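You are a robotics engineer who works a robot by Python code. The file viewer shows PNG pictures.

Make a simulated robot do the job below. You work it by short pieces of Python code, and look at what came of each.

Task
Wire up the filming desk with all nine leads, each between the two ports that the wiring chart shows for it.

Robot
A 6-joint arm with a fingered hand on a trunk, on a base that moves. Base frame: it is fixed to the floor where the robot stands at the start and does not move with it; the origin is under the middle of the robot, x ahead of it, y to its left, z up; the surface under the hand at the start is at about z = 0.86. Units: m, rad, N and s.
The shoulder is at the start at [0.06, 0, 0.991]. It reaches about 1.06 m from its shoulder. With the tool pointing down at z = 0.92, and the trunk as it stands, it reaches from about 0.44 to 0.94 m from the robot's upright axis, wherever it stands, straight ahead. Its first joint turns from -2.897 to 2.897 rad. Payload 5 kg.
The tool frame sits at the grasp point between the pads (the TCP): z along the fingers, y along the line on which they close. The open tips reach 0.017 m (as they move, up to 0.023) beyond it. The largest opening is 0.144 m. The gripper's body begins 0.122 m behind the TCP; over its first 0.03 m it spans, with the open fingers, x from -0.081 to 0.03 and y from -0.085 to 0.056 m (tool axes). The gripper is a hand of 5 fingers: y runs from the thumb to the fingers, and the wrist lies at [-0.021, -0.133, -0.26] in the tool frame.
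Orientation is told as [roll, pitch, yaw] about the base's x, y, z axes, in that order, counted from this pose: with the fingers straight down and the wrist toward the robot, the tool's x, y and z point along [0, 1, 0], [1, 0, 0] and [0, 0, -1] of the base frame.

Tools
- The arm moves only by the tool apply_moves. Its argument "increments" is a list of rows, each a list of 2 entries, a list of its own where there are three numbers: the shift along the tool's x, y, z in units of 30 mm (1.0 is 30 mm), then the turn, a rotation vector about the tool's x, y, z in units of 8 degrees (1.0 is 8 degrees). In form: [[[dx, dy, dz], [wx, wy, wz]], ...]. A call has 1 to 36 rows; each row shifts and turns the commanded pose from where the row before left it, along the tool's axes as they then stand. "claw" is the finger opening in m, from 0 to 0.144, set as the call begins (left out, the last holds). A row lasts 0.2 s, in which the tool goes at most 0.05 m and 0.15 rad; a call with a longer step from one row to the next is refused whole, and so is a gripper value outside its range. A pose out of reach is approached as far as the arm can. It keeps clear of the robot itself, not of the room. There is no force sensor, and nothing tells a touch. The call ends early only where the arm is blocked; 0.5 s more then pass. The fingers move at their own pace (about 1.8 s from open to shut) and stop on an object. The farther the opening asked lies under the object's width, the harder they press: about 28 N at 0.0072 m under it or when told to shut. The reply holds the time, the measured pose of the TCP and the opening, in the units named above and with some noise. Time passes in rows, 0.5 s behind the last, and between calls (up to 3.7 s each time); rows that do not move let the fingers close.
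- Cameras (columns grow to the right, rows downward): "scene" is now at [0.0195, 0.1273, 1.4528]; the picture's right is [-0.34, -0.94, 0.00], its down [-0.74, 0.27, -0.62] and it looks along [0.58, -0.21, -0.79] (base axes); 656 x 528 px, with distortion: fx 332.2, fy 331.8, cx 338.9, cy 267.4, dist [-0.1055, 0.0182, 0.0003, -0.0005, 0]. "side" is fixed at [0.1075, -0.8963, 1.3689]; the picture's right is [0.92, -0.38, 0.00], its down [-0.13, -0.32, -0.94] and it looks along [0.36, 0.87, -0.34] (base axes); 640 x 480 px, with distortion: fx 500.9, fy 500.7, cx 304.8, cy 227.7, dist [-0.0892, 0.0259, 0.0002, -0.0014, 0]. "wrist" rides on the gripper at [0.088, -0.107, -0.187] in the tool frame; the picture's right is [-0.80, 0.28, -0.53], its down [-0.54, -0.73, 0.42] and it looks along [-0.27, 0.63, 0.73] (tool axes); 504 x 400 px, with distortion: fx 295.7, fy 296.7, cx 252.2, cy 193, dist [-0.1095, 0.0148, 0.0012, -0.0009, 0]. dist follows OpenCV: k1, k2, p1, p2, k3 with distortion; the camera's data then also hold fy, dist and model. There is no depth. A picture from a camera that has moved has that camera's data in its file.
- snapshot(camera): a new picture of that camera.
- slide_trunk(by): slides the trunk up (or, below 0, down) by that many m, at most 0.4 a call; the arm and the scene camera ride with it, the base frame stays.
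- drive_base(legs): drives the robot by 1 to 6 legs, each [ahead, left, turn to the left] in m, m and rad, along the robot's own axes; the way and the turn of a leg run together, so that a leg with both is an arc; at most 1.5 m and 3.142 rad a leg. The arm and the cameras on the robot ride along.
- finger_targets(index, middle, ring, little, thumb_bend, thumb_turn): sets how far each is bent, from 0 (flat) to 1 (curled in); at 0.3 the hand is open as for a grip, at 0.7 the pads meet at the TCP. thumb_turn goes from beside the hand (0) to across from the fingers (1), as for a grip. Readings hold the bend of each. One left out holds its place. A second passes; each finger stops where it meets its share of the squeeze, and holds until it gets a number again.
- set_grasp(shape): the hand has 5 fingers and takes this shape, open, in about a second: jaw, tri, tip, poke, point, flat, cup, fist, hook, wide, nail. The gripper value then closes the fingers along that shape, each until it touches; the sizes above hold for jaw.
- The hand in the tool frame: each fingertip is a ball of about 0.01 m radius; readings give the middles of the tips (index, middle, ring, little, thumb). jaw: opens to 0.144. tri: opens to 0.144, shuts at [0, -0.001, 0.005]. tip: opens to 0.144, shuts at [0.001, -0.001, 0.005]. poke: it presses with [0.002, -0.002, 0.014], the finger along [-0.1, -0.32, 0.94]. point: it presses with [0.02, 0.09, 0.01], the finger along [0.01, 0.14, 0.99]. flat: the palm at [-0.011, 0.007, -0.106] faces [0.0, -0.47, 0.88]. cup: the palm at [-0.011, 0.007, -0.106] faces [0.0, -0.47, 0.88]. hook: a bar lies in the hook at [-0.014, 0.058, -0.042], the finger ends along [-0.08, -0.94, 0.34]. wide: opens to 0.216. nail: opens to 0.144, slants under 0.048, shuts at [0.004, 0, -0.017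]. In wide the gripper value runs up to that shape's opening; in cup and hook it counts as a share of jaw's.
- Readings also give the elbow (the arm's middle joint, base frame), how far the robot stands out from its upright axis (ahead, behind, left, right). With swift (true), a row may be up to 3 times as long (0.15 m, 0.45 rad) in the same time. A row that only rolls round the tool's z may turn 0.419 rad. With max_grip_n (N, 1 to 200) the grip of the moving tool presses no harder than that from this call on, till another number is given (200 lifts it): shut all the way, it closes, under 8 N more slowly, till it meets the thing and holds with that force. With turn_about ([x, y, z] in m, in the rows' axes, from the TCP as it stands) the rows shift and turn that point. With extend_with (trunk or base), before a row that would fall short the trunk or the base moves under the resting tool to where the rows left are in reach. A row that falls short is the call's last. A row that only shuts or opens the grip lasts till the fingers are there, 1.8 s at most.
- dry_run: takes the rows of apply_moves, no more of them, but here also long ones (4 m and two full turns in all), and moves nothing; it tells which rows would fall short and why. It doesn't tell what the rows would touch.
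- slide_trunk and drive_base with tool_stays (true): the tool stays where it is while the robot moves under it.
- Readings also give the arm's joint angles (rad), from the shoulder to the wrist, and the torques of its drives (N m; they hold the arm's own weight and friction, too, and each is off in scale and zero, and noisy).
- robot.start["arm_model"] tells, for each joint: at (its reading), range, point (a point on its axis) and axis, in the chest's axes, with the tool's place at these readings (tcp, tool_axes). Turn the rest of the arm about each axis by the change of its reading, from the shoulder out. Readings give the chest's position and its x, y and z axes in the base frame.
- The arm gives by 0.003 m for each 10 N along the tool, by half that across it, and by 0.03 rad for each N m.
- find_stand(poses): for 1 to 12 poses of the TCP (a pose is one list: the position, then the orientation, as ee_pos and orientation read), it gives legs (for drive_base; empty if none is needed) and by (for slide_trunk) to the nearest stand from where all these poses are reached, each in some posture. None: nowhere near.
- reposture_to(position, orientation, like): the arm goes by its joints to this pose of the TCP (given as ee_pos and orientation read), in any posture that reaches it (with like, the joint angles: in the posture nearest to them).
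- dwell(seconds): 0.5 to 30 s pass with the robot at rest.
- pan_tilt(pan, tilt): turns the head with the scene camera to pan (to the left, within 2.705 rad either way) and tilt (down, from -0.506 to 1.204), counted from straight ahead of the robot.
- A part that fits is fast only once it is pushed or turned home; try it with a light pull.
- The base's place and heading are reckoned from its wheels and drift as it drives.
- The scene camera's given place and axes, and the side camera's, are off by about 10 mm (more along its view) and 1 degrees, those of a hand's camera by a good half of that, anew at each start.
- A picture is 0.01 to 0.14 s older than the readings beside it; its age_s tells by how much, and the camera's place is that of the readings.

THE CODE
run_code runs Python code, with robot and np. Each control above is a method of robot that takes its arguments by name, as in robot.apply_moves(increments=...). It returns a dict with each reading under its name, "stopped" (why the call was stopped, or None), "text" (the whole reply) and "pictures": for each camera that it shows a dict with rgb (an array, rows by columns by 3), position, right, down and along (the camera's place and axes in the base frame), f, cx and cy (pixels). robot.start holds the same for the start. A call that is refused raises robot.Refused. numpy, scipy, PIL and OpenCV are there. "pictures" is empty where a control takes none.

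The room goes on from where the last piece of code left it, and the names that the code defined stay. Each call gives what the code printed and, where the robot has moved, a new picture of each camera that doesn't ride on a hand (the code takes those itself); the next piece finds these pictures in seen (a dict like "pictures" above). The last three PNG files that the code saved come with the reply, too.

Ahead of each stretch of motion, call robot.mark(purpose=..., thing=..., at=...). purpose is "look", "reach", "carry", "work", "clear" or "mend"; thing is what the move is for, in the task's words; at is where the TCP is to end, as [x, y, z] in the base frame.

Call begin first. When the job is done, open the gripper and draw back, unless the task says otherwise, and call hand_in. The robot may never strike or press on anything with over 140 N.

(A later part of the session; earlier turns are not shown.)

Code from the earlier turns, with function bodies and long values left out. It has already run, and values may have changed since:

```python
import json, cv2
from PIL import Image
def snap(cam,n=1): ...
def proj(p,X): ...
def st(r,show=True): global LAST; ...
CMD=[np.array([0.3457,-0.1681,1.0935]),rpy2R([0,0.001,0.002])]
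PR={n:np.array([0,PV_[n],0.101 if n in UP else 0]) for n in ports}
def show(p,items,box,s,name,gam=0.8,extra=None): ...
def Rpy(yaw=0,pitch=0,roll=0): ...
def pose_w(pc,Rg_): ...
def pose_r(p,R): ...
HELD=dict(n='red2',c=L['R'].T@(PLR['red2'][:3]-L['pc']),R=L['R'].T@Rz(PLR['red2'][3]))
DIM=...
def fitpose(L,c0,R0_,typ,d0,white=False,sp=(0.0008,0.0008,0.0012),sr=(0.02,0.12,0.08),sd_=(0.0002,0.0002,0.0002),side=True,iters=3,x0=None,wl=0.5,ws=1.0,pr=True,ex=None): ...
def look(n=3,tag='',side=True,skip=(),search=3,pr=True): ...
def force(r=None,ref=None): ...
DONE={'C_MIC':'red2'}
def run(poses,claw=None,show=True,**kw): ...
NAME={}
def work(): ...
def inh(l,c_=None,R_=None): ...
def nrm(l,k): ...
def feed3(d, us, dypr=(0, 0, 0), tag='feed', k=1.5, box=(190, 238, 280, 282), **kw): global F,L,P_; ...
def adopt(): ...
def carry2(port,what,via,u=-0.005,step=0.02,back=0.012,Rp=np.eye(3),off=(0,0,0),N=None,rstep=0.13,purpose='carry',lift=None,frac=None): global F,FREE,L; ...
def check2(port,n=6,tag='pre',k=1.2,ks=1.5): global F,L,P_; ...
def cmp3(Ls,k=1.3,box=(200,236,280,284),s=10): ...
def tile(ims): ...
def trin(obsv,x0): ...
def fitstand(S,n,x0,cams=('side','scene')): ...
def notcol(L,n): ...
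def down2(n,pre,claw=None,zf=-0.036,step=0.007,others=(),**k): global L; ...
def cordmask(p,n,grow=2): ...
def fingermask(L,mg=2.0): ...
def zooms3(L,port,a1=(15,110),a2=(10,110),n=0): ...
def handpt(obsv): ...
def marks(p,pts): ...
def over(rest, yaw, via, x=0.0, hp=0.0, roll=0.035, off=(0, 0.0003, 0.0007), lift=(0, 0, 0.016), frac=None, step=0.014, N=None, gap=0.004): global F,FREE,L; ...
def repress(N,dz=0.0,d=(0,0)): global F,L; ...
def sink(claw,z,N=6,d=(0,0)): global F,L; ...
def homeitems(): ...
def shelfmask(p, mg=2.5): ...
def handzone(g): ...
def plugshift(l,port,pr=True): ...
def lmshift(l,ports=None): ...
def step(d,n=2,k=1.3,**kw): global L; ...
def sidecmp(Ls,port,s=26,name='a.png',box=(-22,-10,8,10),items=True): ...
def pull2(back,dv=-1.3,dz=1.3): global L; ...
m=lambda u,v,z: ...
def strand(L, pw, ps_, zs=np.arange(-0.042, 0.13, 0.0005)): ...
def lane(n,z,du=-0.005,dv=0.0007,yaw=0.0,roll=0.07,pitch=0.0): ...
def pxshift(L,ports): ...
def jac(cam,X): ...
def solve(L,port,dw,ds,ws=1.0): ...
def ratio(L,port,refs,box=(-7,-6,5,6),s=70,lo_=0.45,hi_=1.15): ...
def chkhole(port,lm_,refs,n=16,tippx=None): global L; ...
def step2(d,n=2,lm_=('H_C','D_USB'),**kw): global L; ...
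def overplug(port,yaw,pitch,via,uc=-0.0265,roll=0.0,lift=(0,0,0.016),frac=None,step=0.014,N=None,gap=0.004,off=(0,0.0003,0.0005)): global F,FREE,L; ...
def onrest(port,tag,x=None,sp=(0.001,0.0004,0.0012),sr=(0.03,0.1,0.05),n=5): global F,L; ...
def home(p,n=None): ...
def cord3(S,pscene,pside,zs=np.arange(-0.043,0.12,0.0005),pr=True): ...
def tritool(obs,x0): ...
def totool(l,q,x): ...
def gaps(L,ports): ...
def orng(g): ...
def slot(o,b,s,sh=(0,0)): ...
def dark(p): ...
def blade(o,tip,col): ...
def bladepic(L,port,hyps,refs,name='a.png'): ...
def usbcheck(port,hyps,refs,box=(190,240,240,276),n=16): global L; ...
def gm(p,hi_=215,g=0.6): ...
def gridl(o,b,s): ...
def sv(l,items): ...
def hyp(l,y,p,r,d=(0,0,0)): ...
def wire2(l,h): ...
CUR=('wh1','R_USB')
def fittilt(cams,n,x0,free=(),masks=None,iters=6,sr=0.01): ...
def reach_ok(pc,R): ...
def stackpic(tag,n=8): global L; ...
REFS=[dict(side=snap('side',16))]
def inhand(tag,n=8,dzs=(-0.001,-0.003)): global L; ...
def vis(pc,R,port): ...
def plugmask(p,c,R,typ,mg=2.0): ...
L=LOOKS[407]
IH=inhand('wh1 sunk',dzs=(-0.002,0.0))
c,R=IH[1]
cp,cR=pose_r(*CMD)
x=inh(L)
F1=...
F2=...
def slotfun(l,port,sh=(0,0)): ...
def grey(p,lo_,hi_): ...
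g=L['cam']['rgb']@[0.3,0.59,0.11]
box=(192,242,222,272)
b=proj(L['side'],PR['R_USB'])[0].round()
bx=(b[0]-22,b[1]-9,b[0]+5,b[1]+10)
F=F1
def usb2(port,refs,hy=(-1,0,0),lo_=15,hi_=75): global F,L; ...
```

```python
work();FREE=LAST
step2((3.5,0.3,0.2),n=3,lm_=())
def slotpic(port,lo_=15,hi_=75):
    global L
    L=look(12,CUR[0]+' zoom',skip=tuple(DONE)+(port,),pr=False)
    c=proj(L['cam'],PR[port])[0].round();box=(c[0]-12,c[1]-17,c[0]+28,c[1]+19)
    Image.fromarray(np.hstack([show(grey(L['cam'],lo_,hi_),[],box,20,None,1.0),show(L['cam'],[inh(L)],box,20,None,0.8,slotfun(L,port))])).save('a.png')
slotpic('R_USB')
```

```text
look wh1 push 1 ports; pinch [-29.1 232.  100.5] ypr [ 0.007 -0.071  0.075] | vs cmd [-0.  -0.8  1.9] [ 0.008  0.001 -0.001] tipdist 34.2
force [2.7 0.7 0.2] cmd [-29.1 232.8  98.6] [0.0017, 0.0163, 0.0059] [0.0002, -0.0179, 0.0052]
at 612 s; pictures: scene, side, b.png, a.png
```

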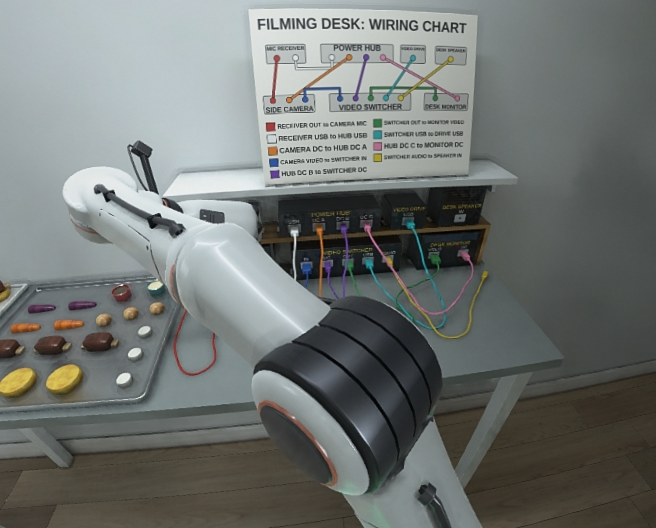

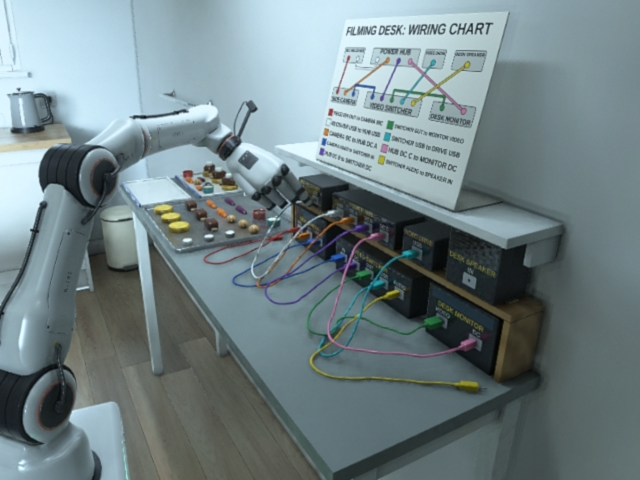

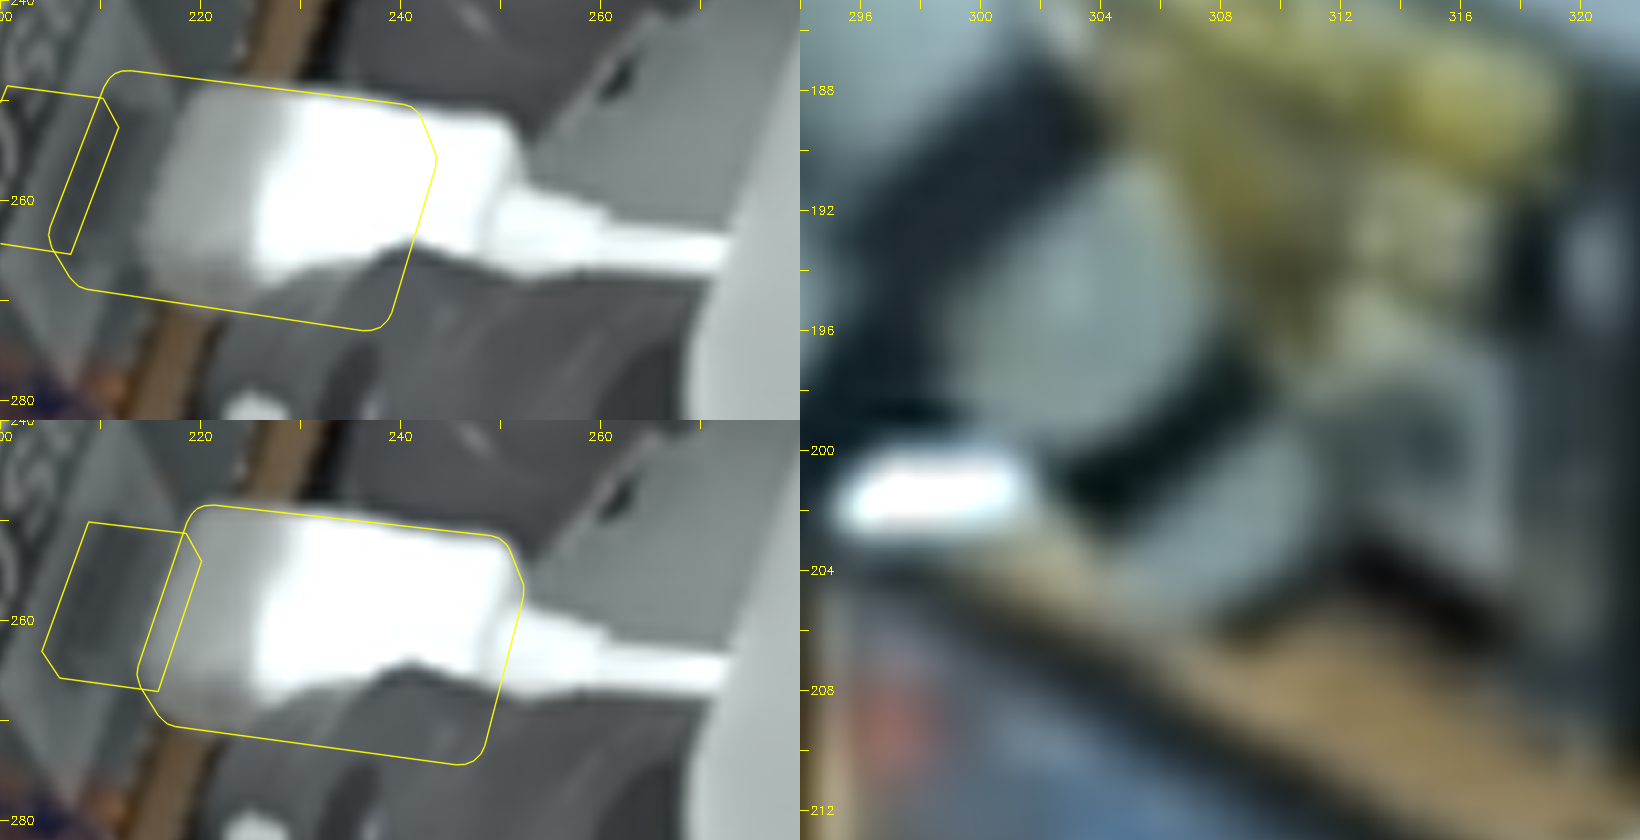

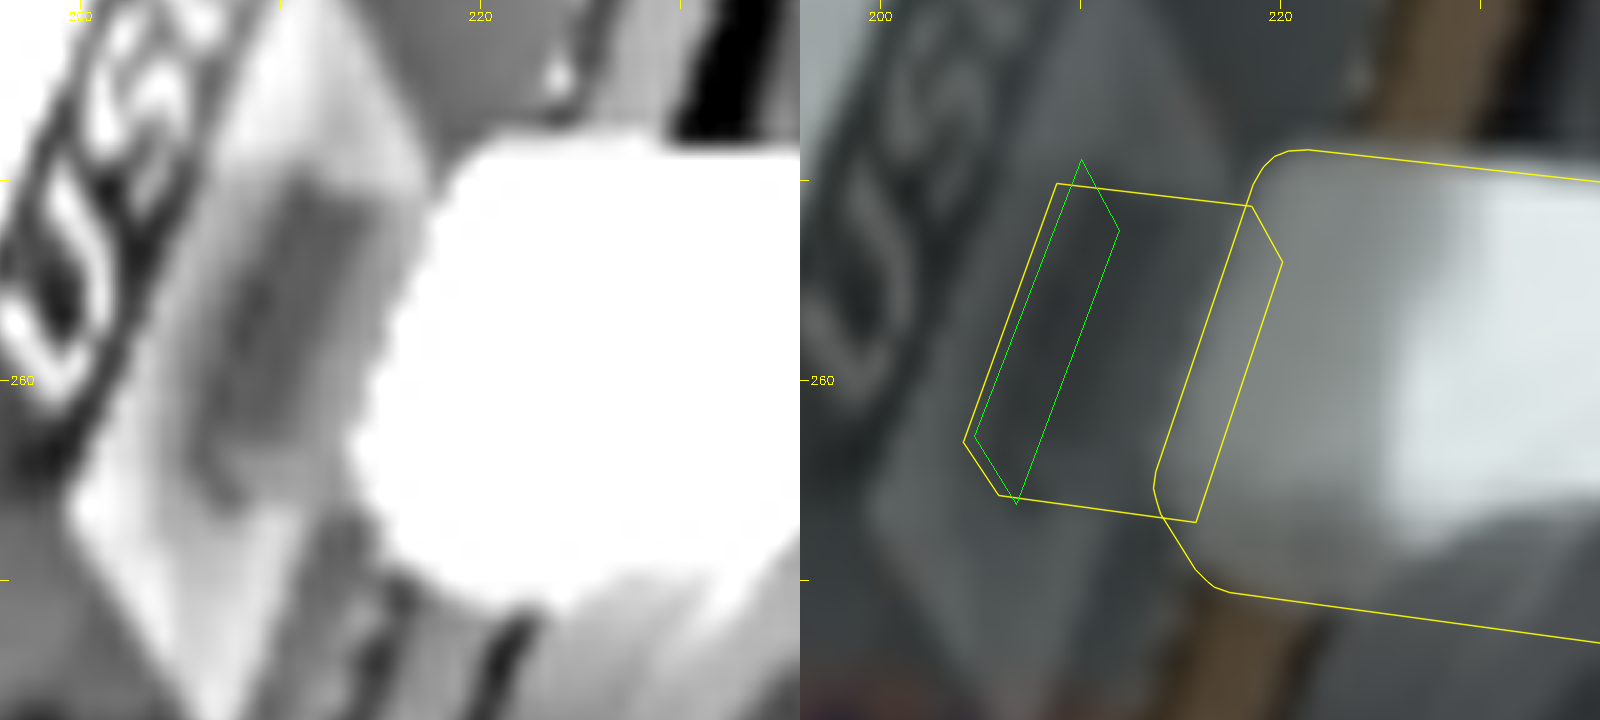

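```python
step2((6,0.2,-0.3),n=3,lm_=());slotpic('R_USB')
```

```text
look wh1 push 0 ports; pinch [-26.7 232.9 101.2] ypr [-0.    -0.068  0.079] | vs cmd [-3.6 -0.1  2.9] [0.001 0.004 0.002] tipdist 31.9
force [10.   4.5  0.6] cmd [-23.1 233.   98.3] [0.0019, 0.0152, 0.0074] [-0.0007, -0.0165, 0.0054]
at 613 s; pictures: scene, side, b.png, a.png
```

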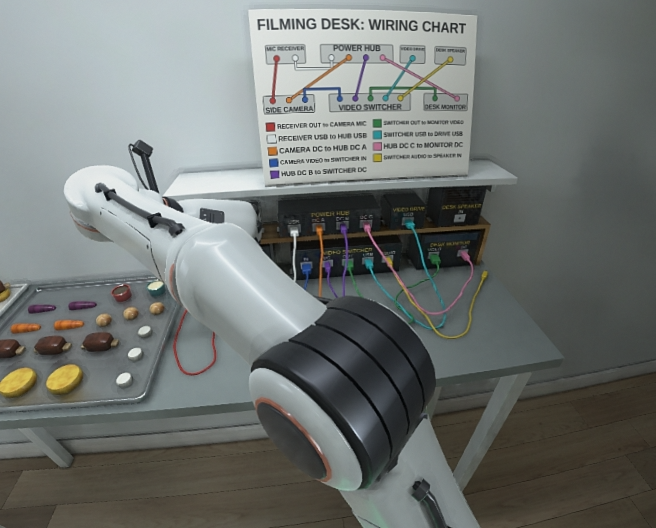

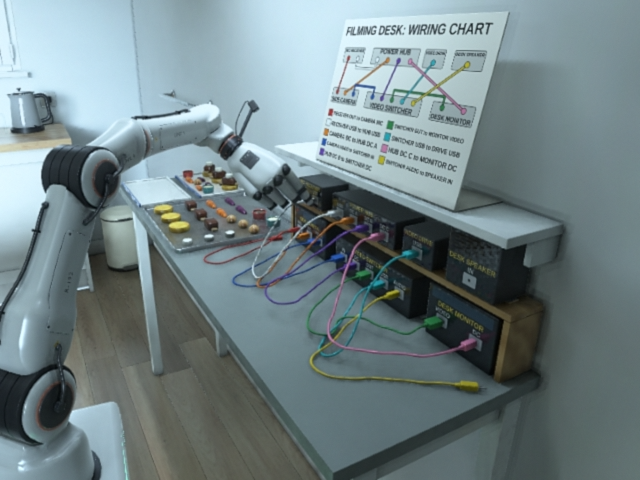

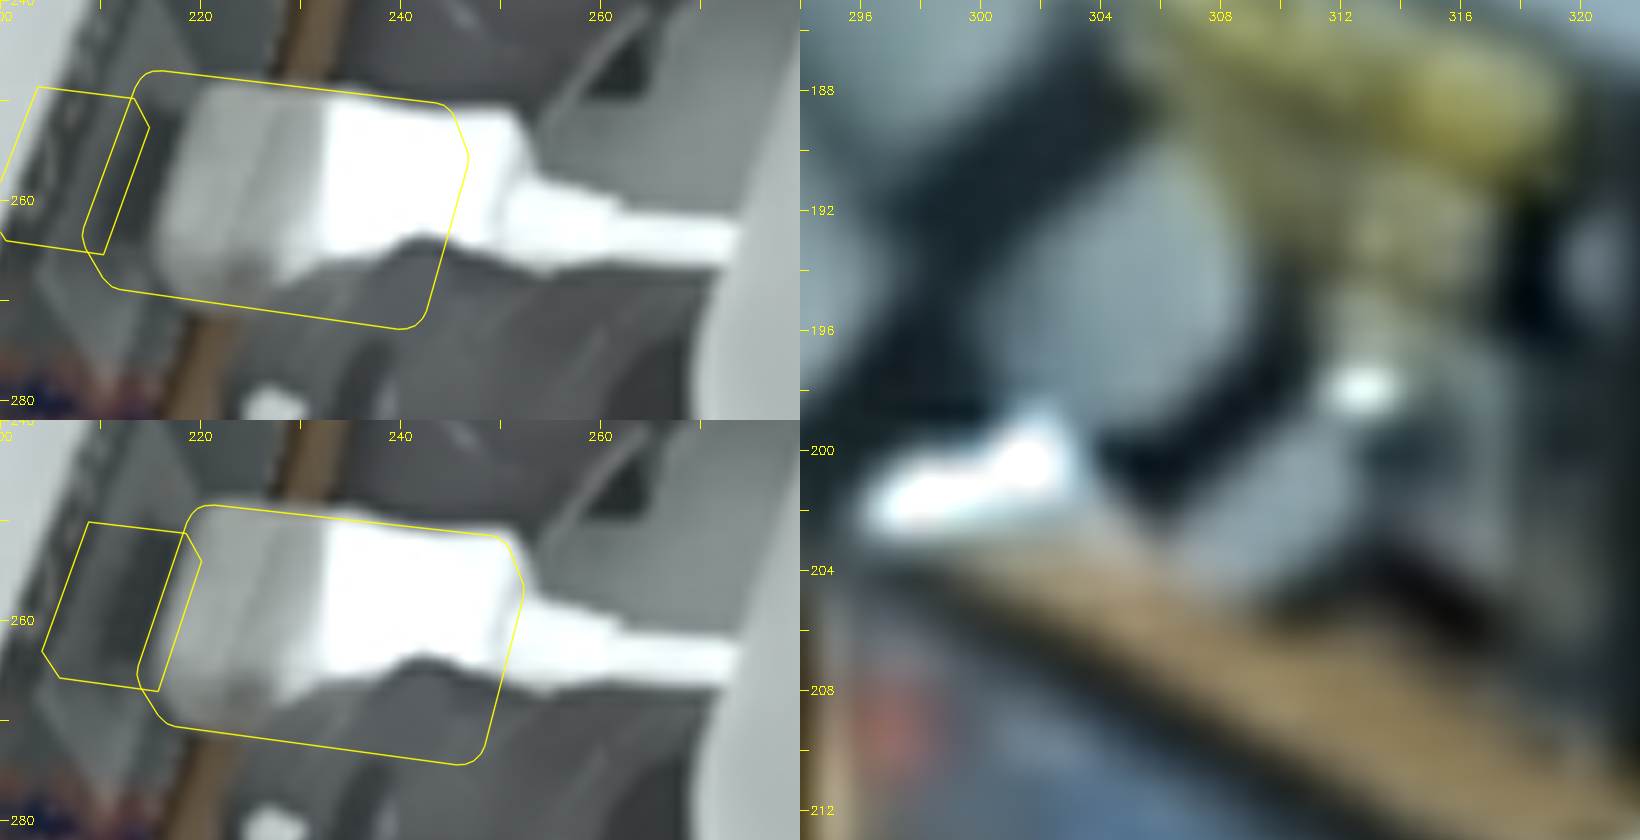

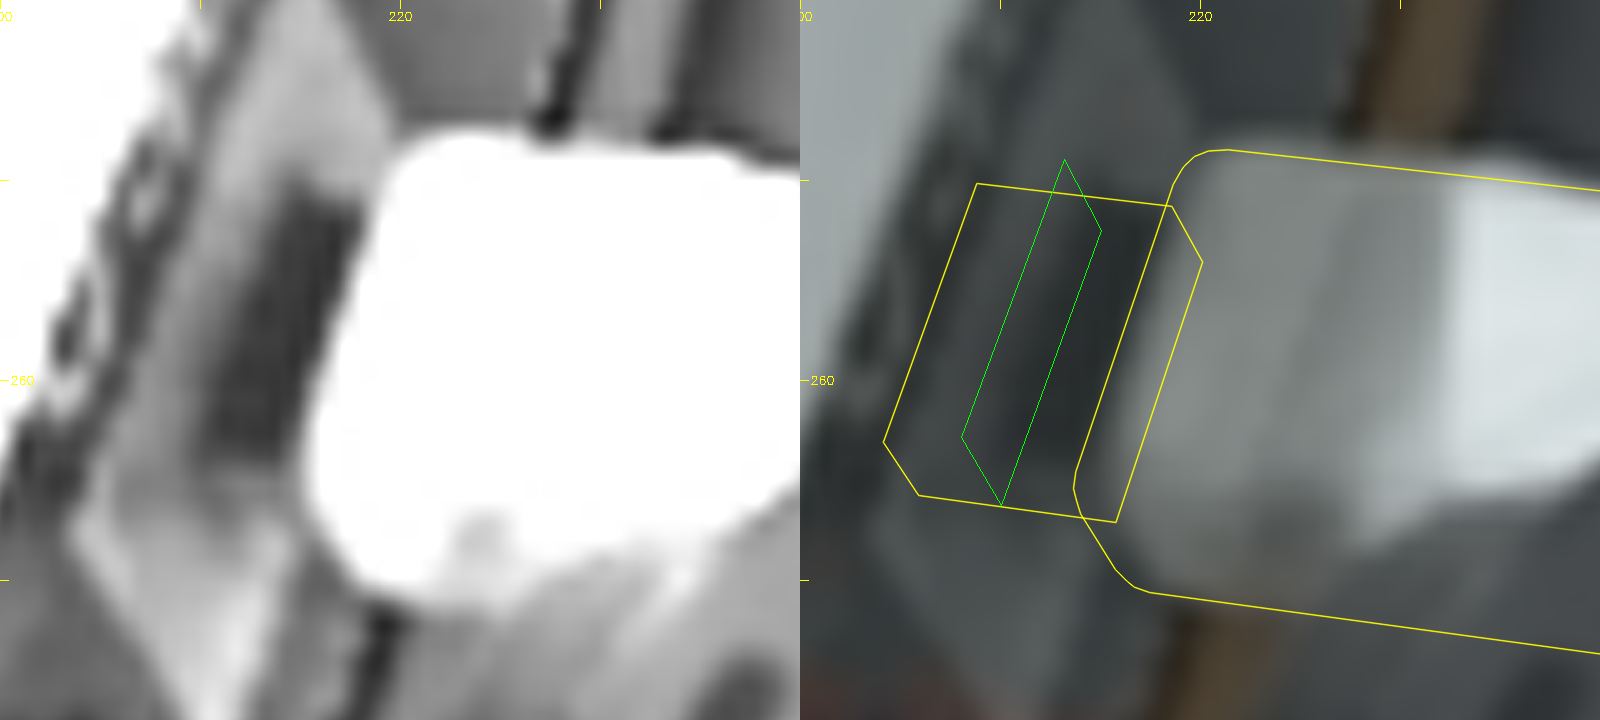

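```python
step2((7,-0.2,-0.6),n=3,lm_=());slotpic('R_USB')
```

```text
look wh1 push 0 ports; pinch [-20.2 232.2 101.4] ypr [-0.    -0.069  0.078] | vs cmd [-4.1 -0.5  3.6] [0.001 0.003 0.002] tipdist 31.9
force [13.5  3.7 -0.1] cmd [-16.1 232.8  97.7] [0.0019, 0.0152, 0.0074] [-0.0007, -0.0165, 0.0054]
at 614 s; pictures: scene, side, b.png, a.png
```

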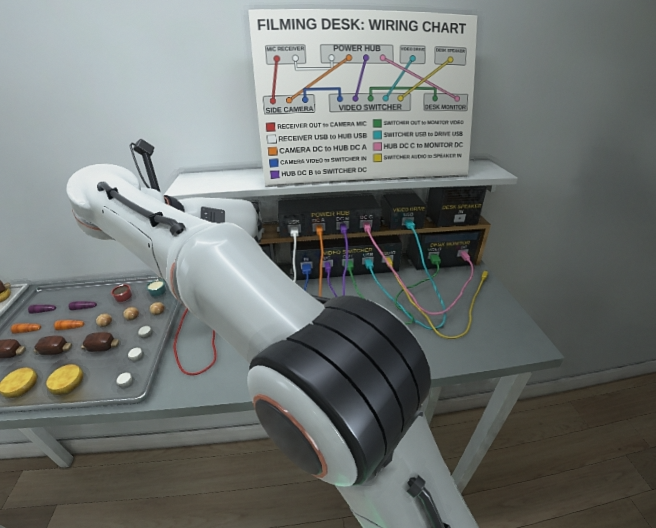

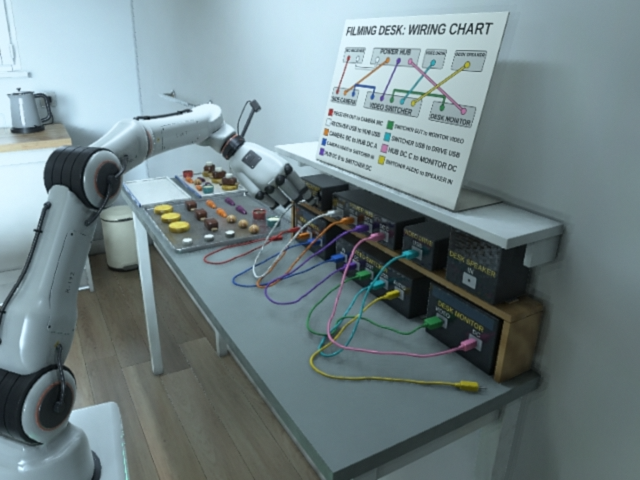

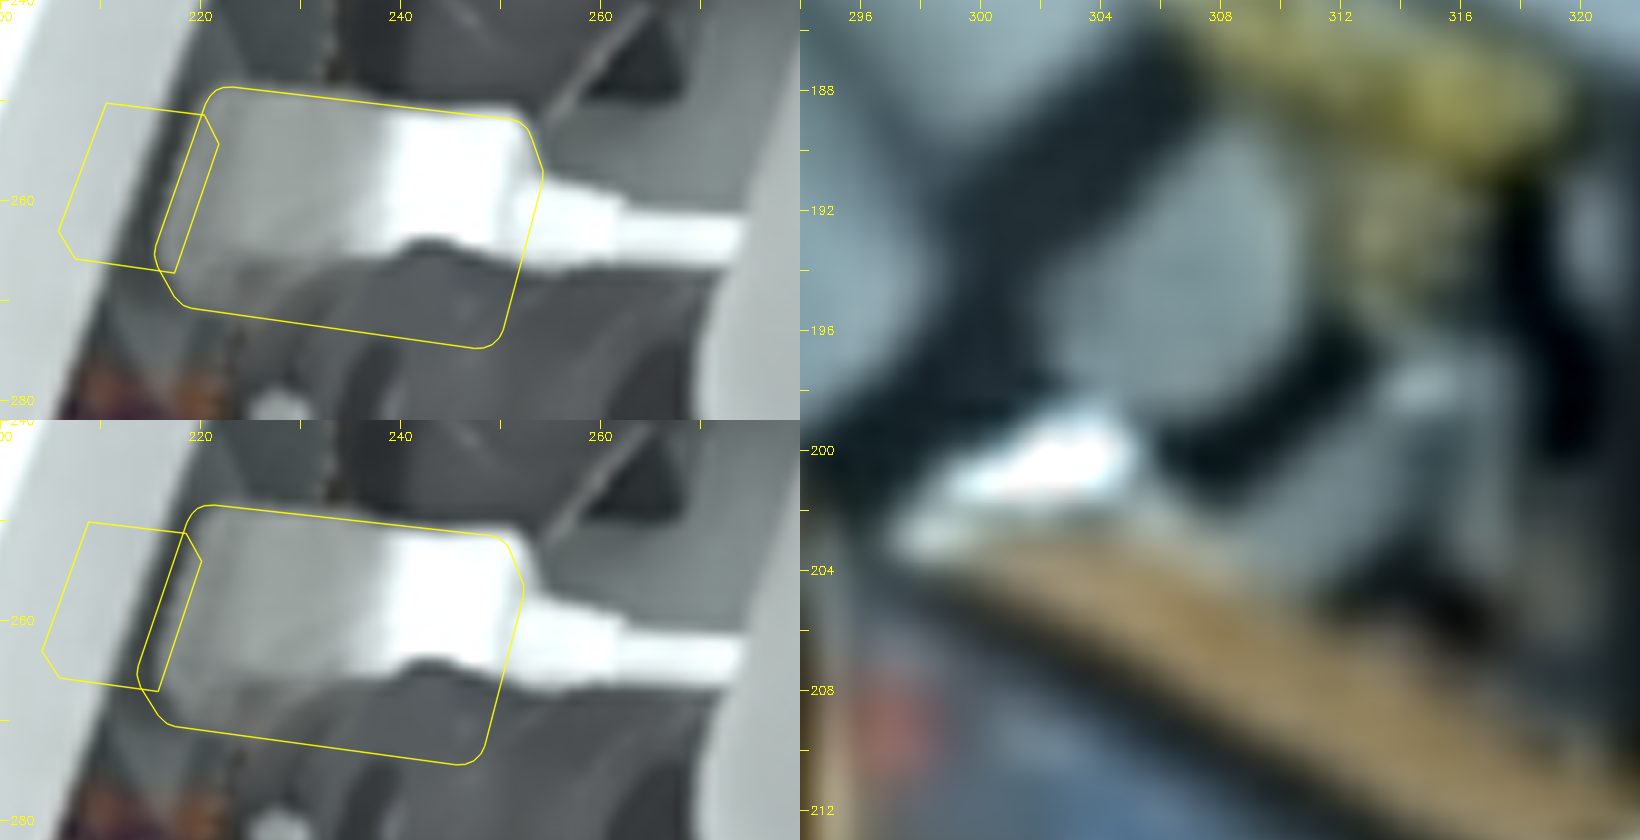

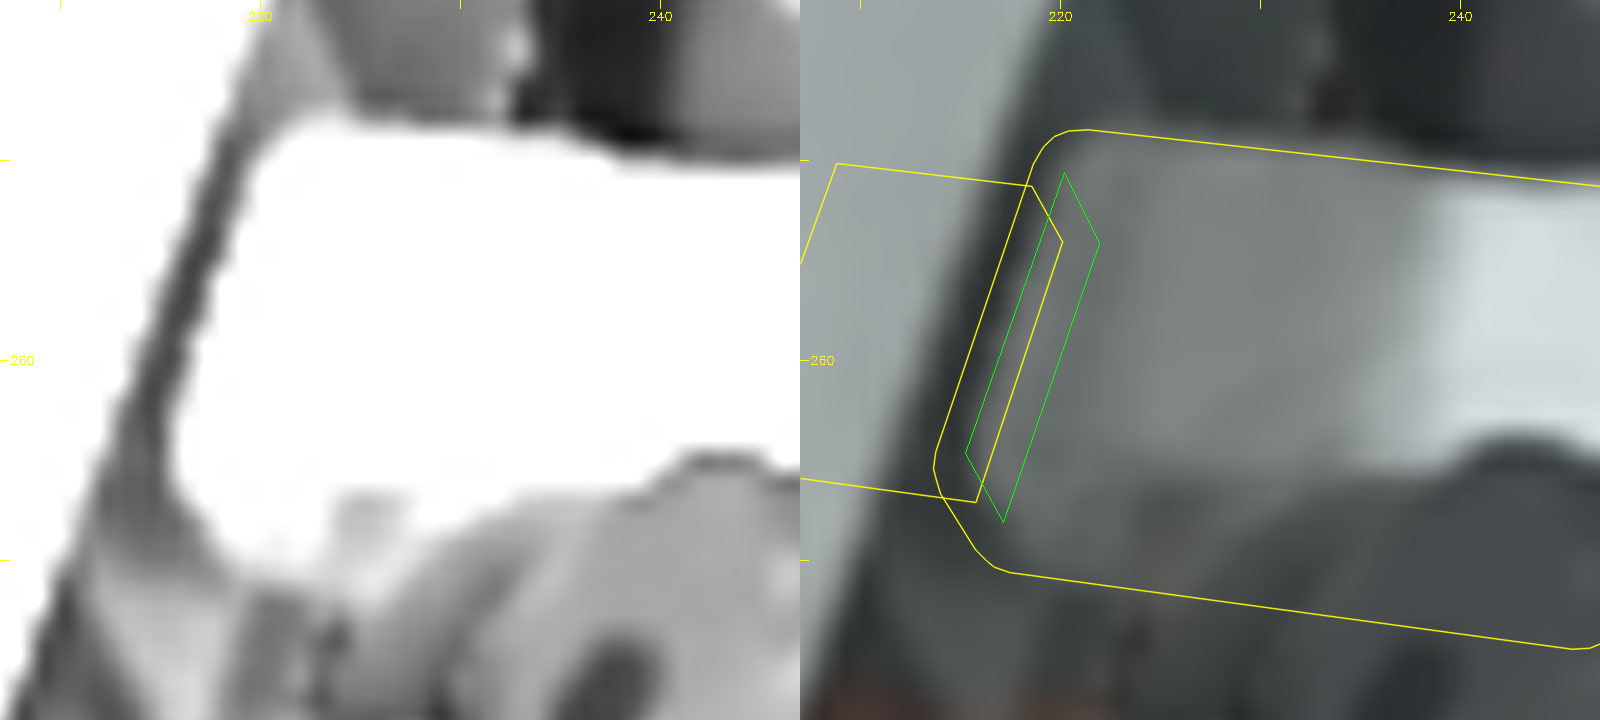

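```python
La=L
step2((2.6,0.0,-0.3),n=2,lm_=());slotpic('R_USB');Lb=L
Image.fromarray(np.hstack([show(nrm(l,1.5),[],(200,235,265,285),12,None,0.8) for l in(La,Lb)])).save('c.png')
```

```text
look wh1 push 0 ports; pinch [-19.8 232.7 101. ] ypr [-0.    -0.069  0.079] | vs cmd [-6.3 -0.   3.6] [0.001 0.003 0.003] tipdist 31.3
force [17.7  2.8 -0.8] cmd [-13.5 232.8  97.4] [0.0013, 0.0147, 0.0057] [-0.0007, -0.0165, 0.0054]
at 615 s; pictures: scene, side, b.png, a.png, c.png
```

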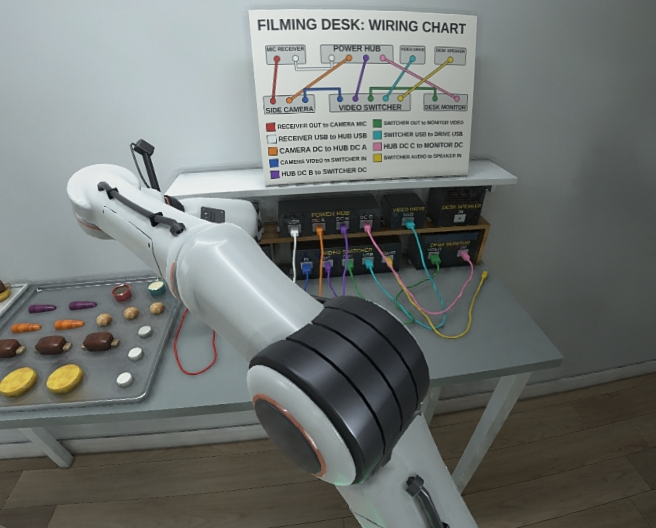

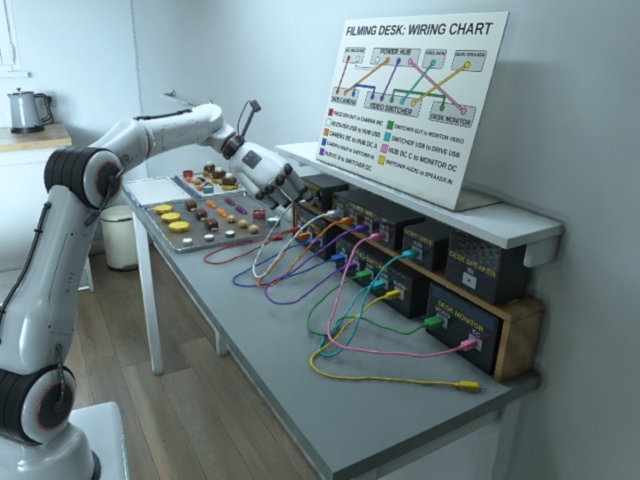

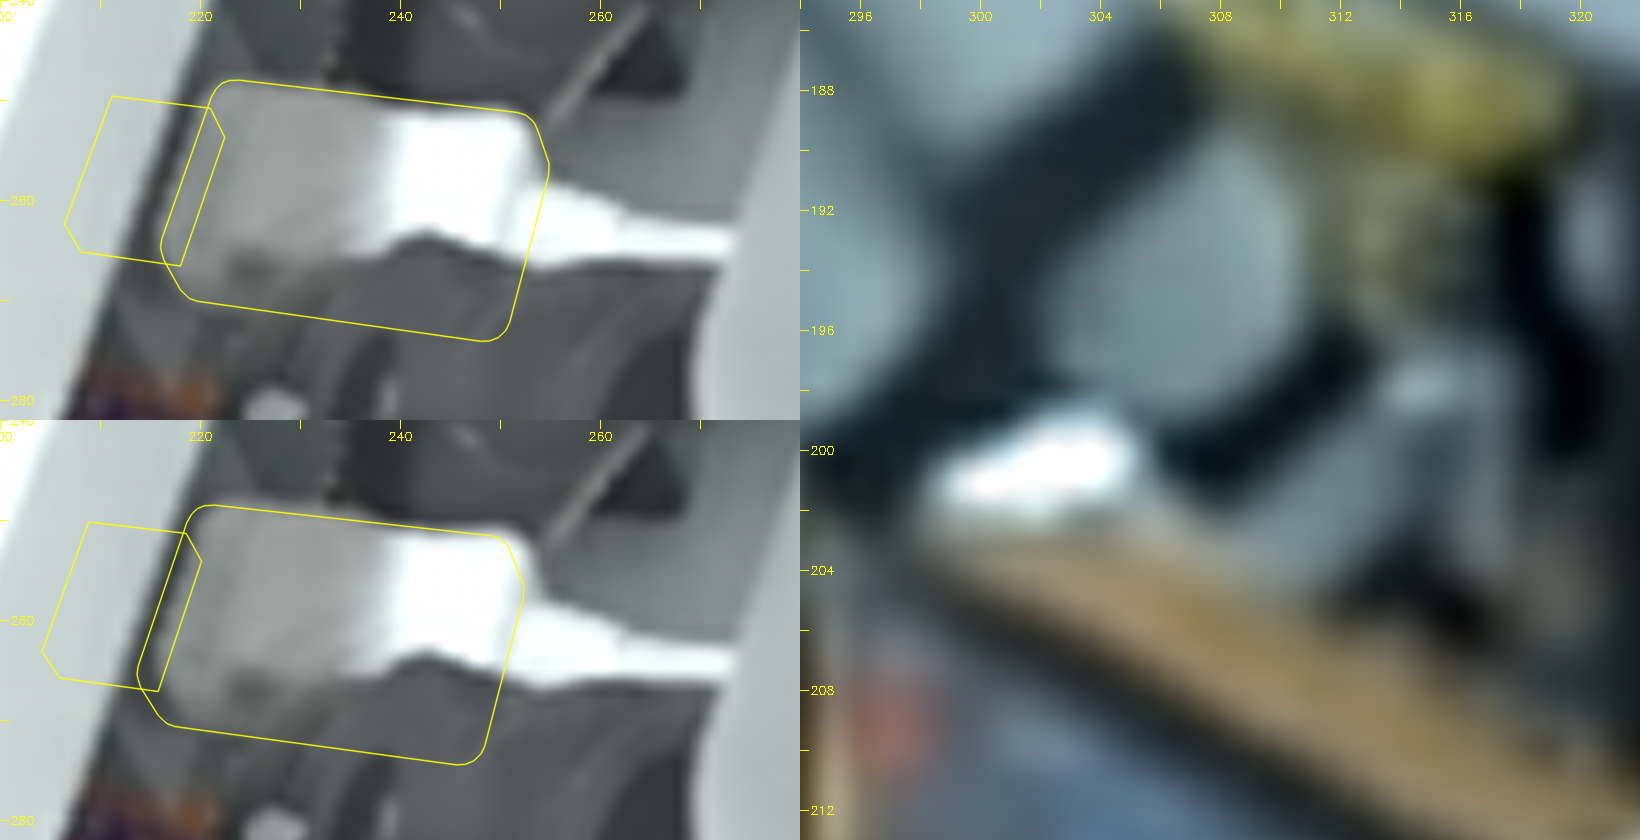

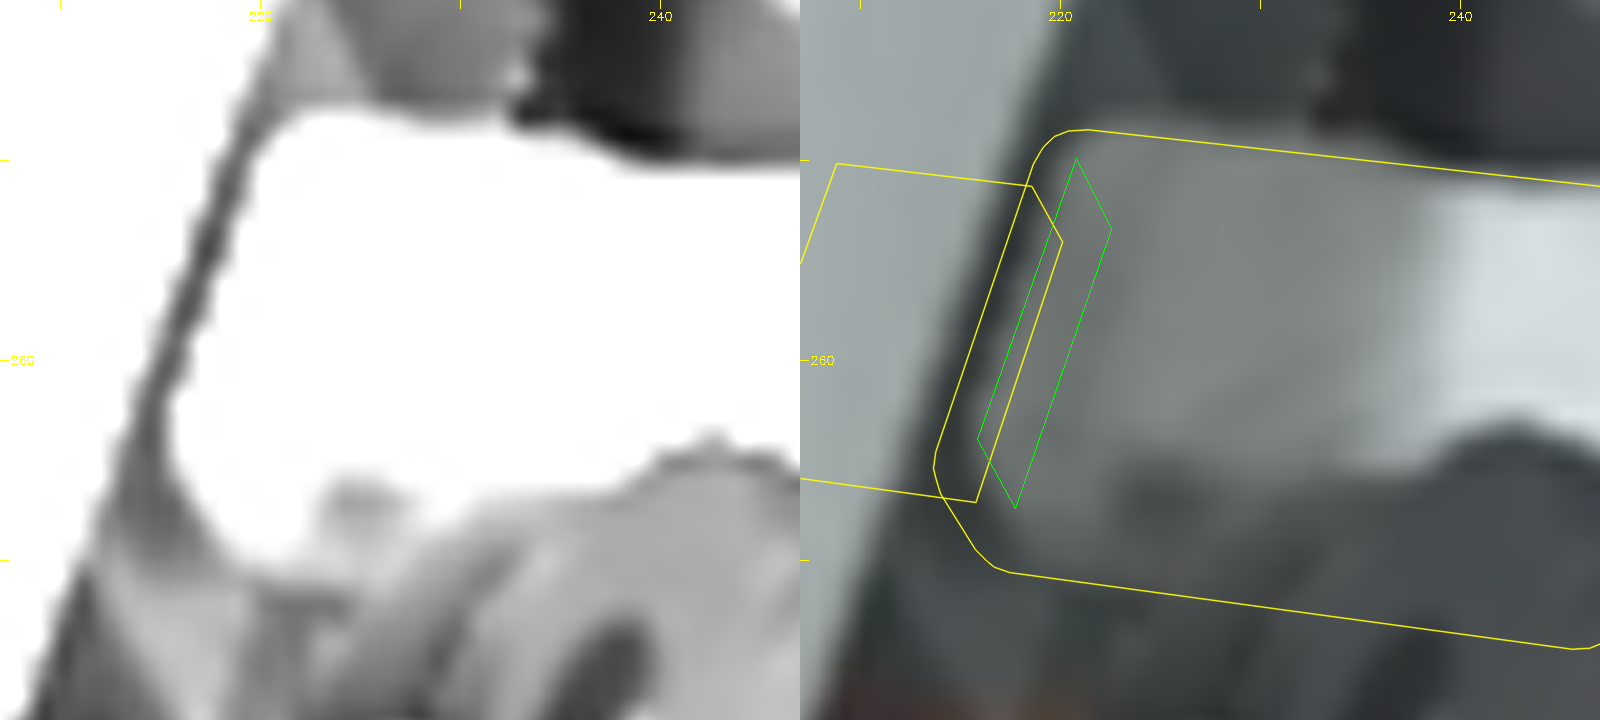

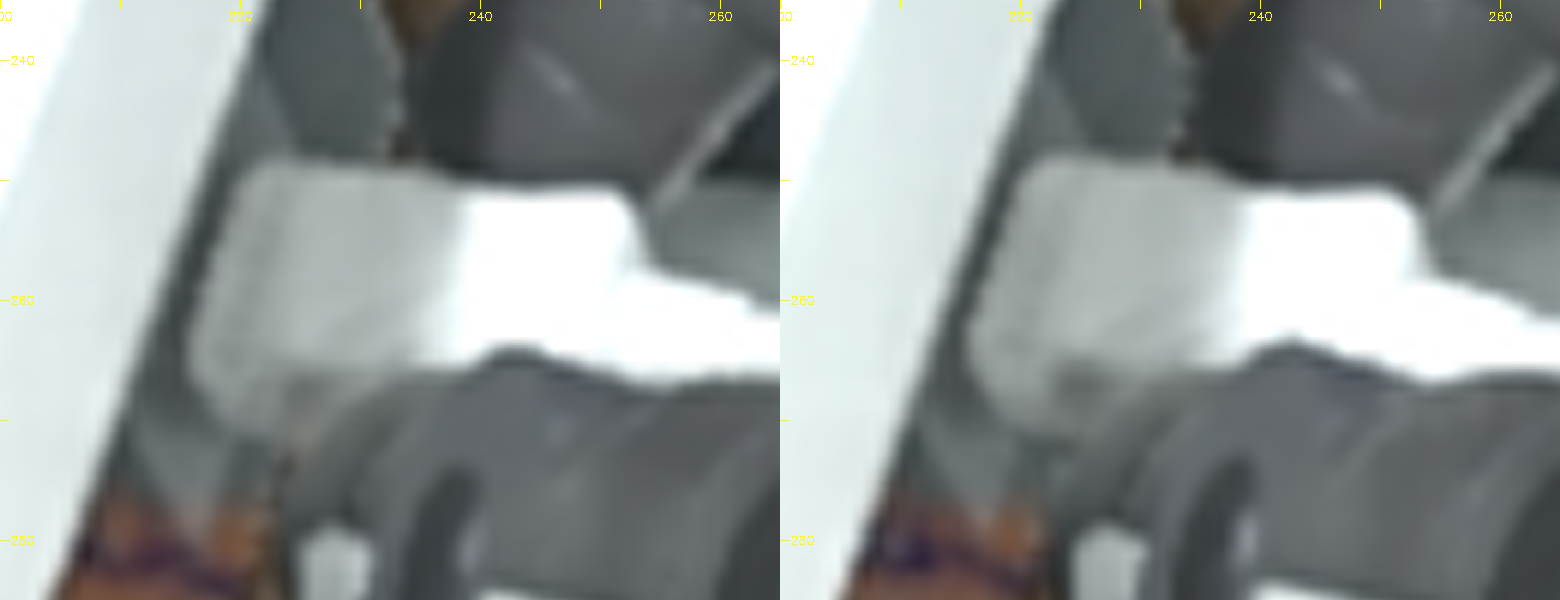

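```python
pull2(10.3,dv=-0.6,dz=1.6)
Lc=look(10,'wh1 pulled',skip=tuple(DONE)+('R_USB',),pr=False)
Image.fromarray(np.hstack([show(nrm(l,1.5),[],(200,235,265,285),12,None,0.8) for l in(Lb,Lc)])).save('c.png')
```

```text
look wh1 pull 1 ports; pinch [-21.6 231.9 102.2] ypr [ 0.006 -0.074  0.076] | vs cmd [ 2.2 -0.3  3.2] [ 0.007 -0.002 -0.   ] tipdist 32.0
force [-5.  -1.3  0.8] cmd [-23.8 232.2  99. ] [0.0013, 0.0147, 0.0057] [-0.0004, -0.0173, 0.0054]
at 615 s; pictures: scene, side, c.png
```

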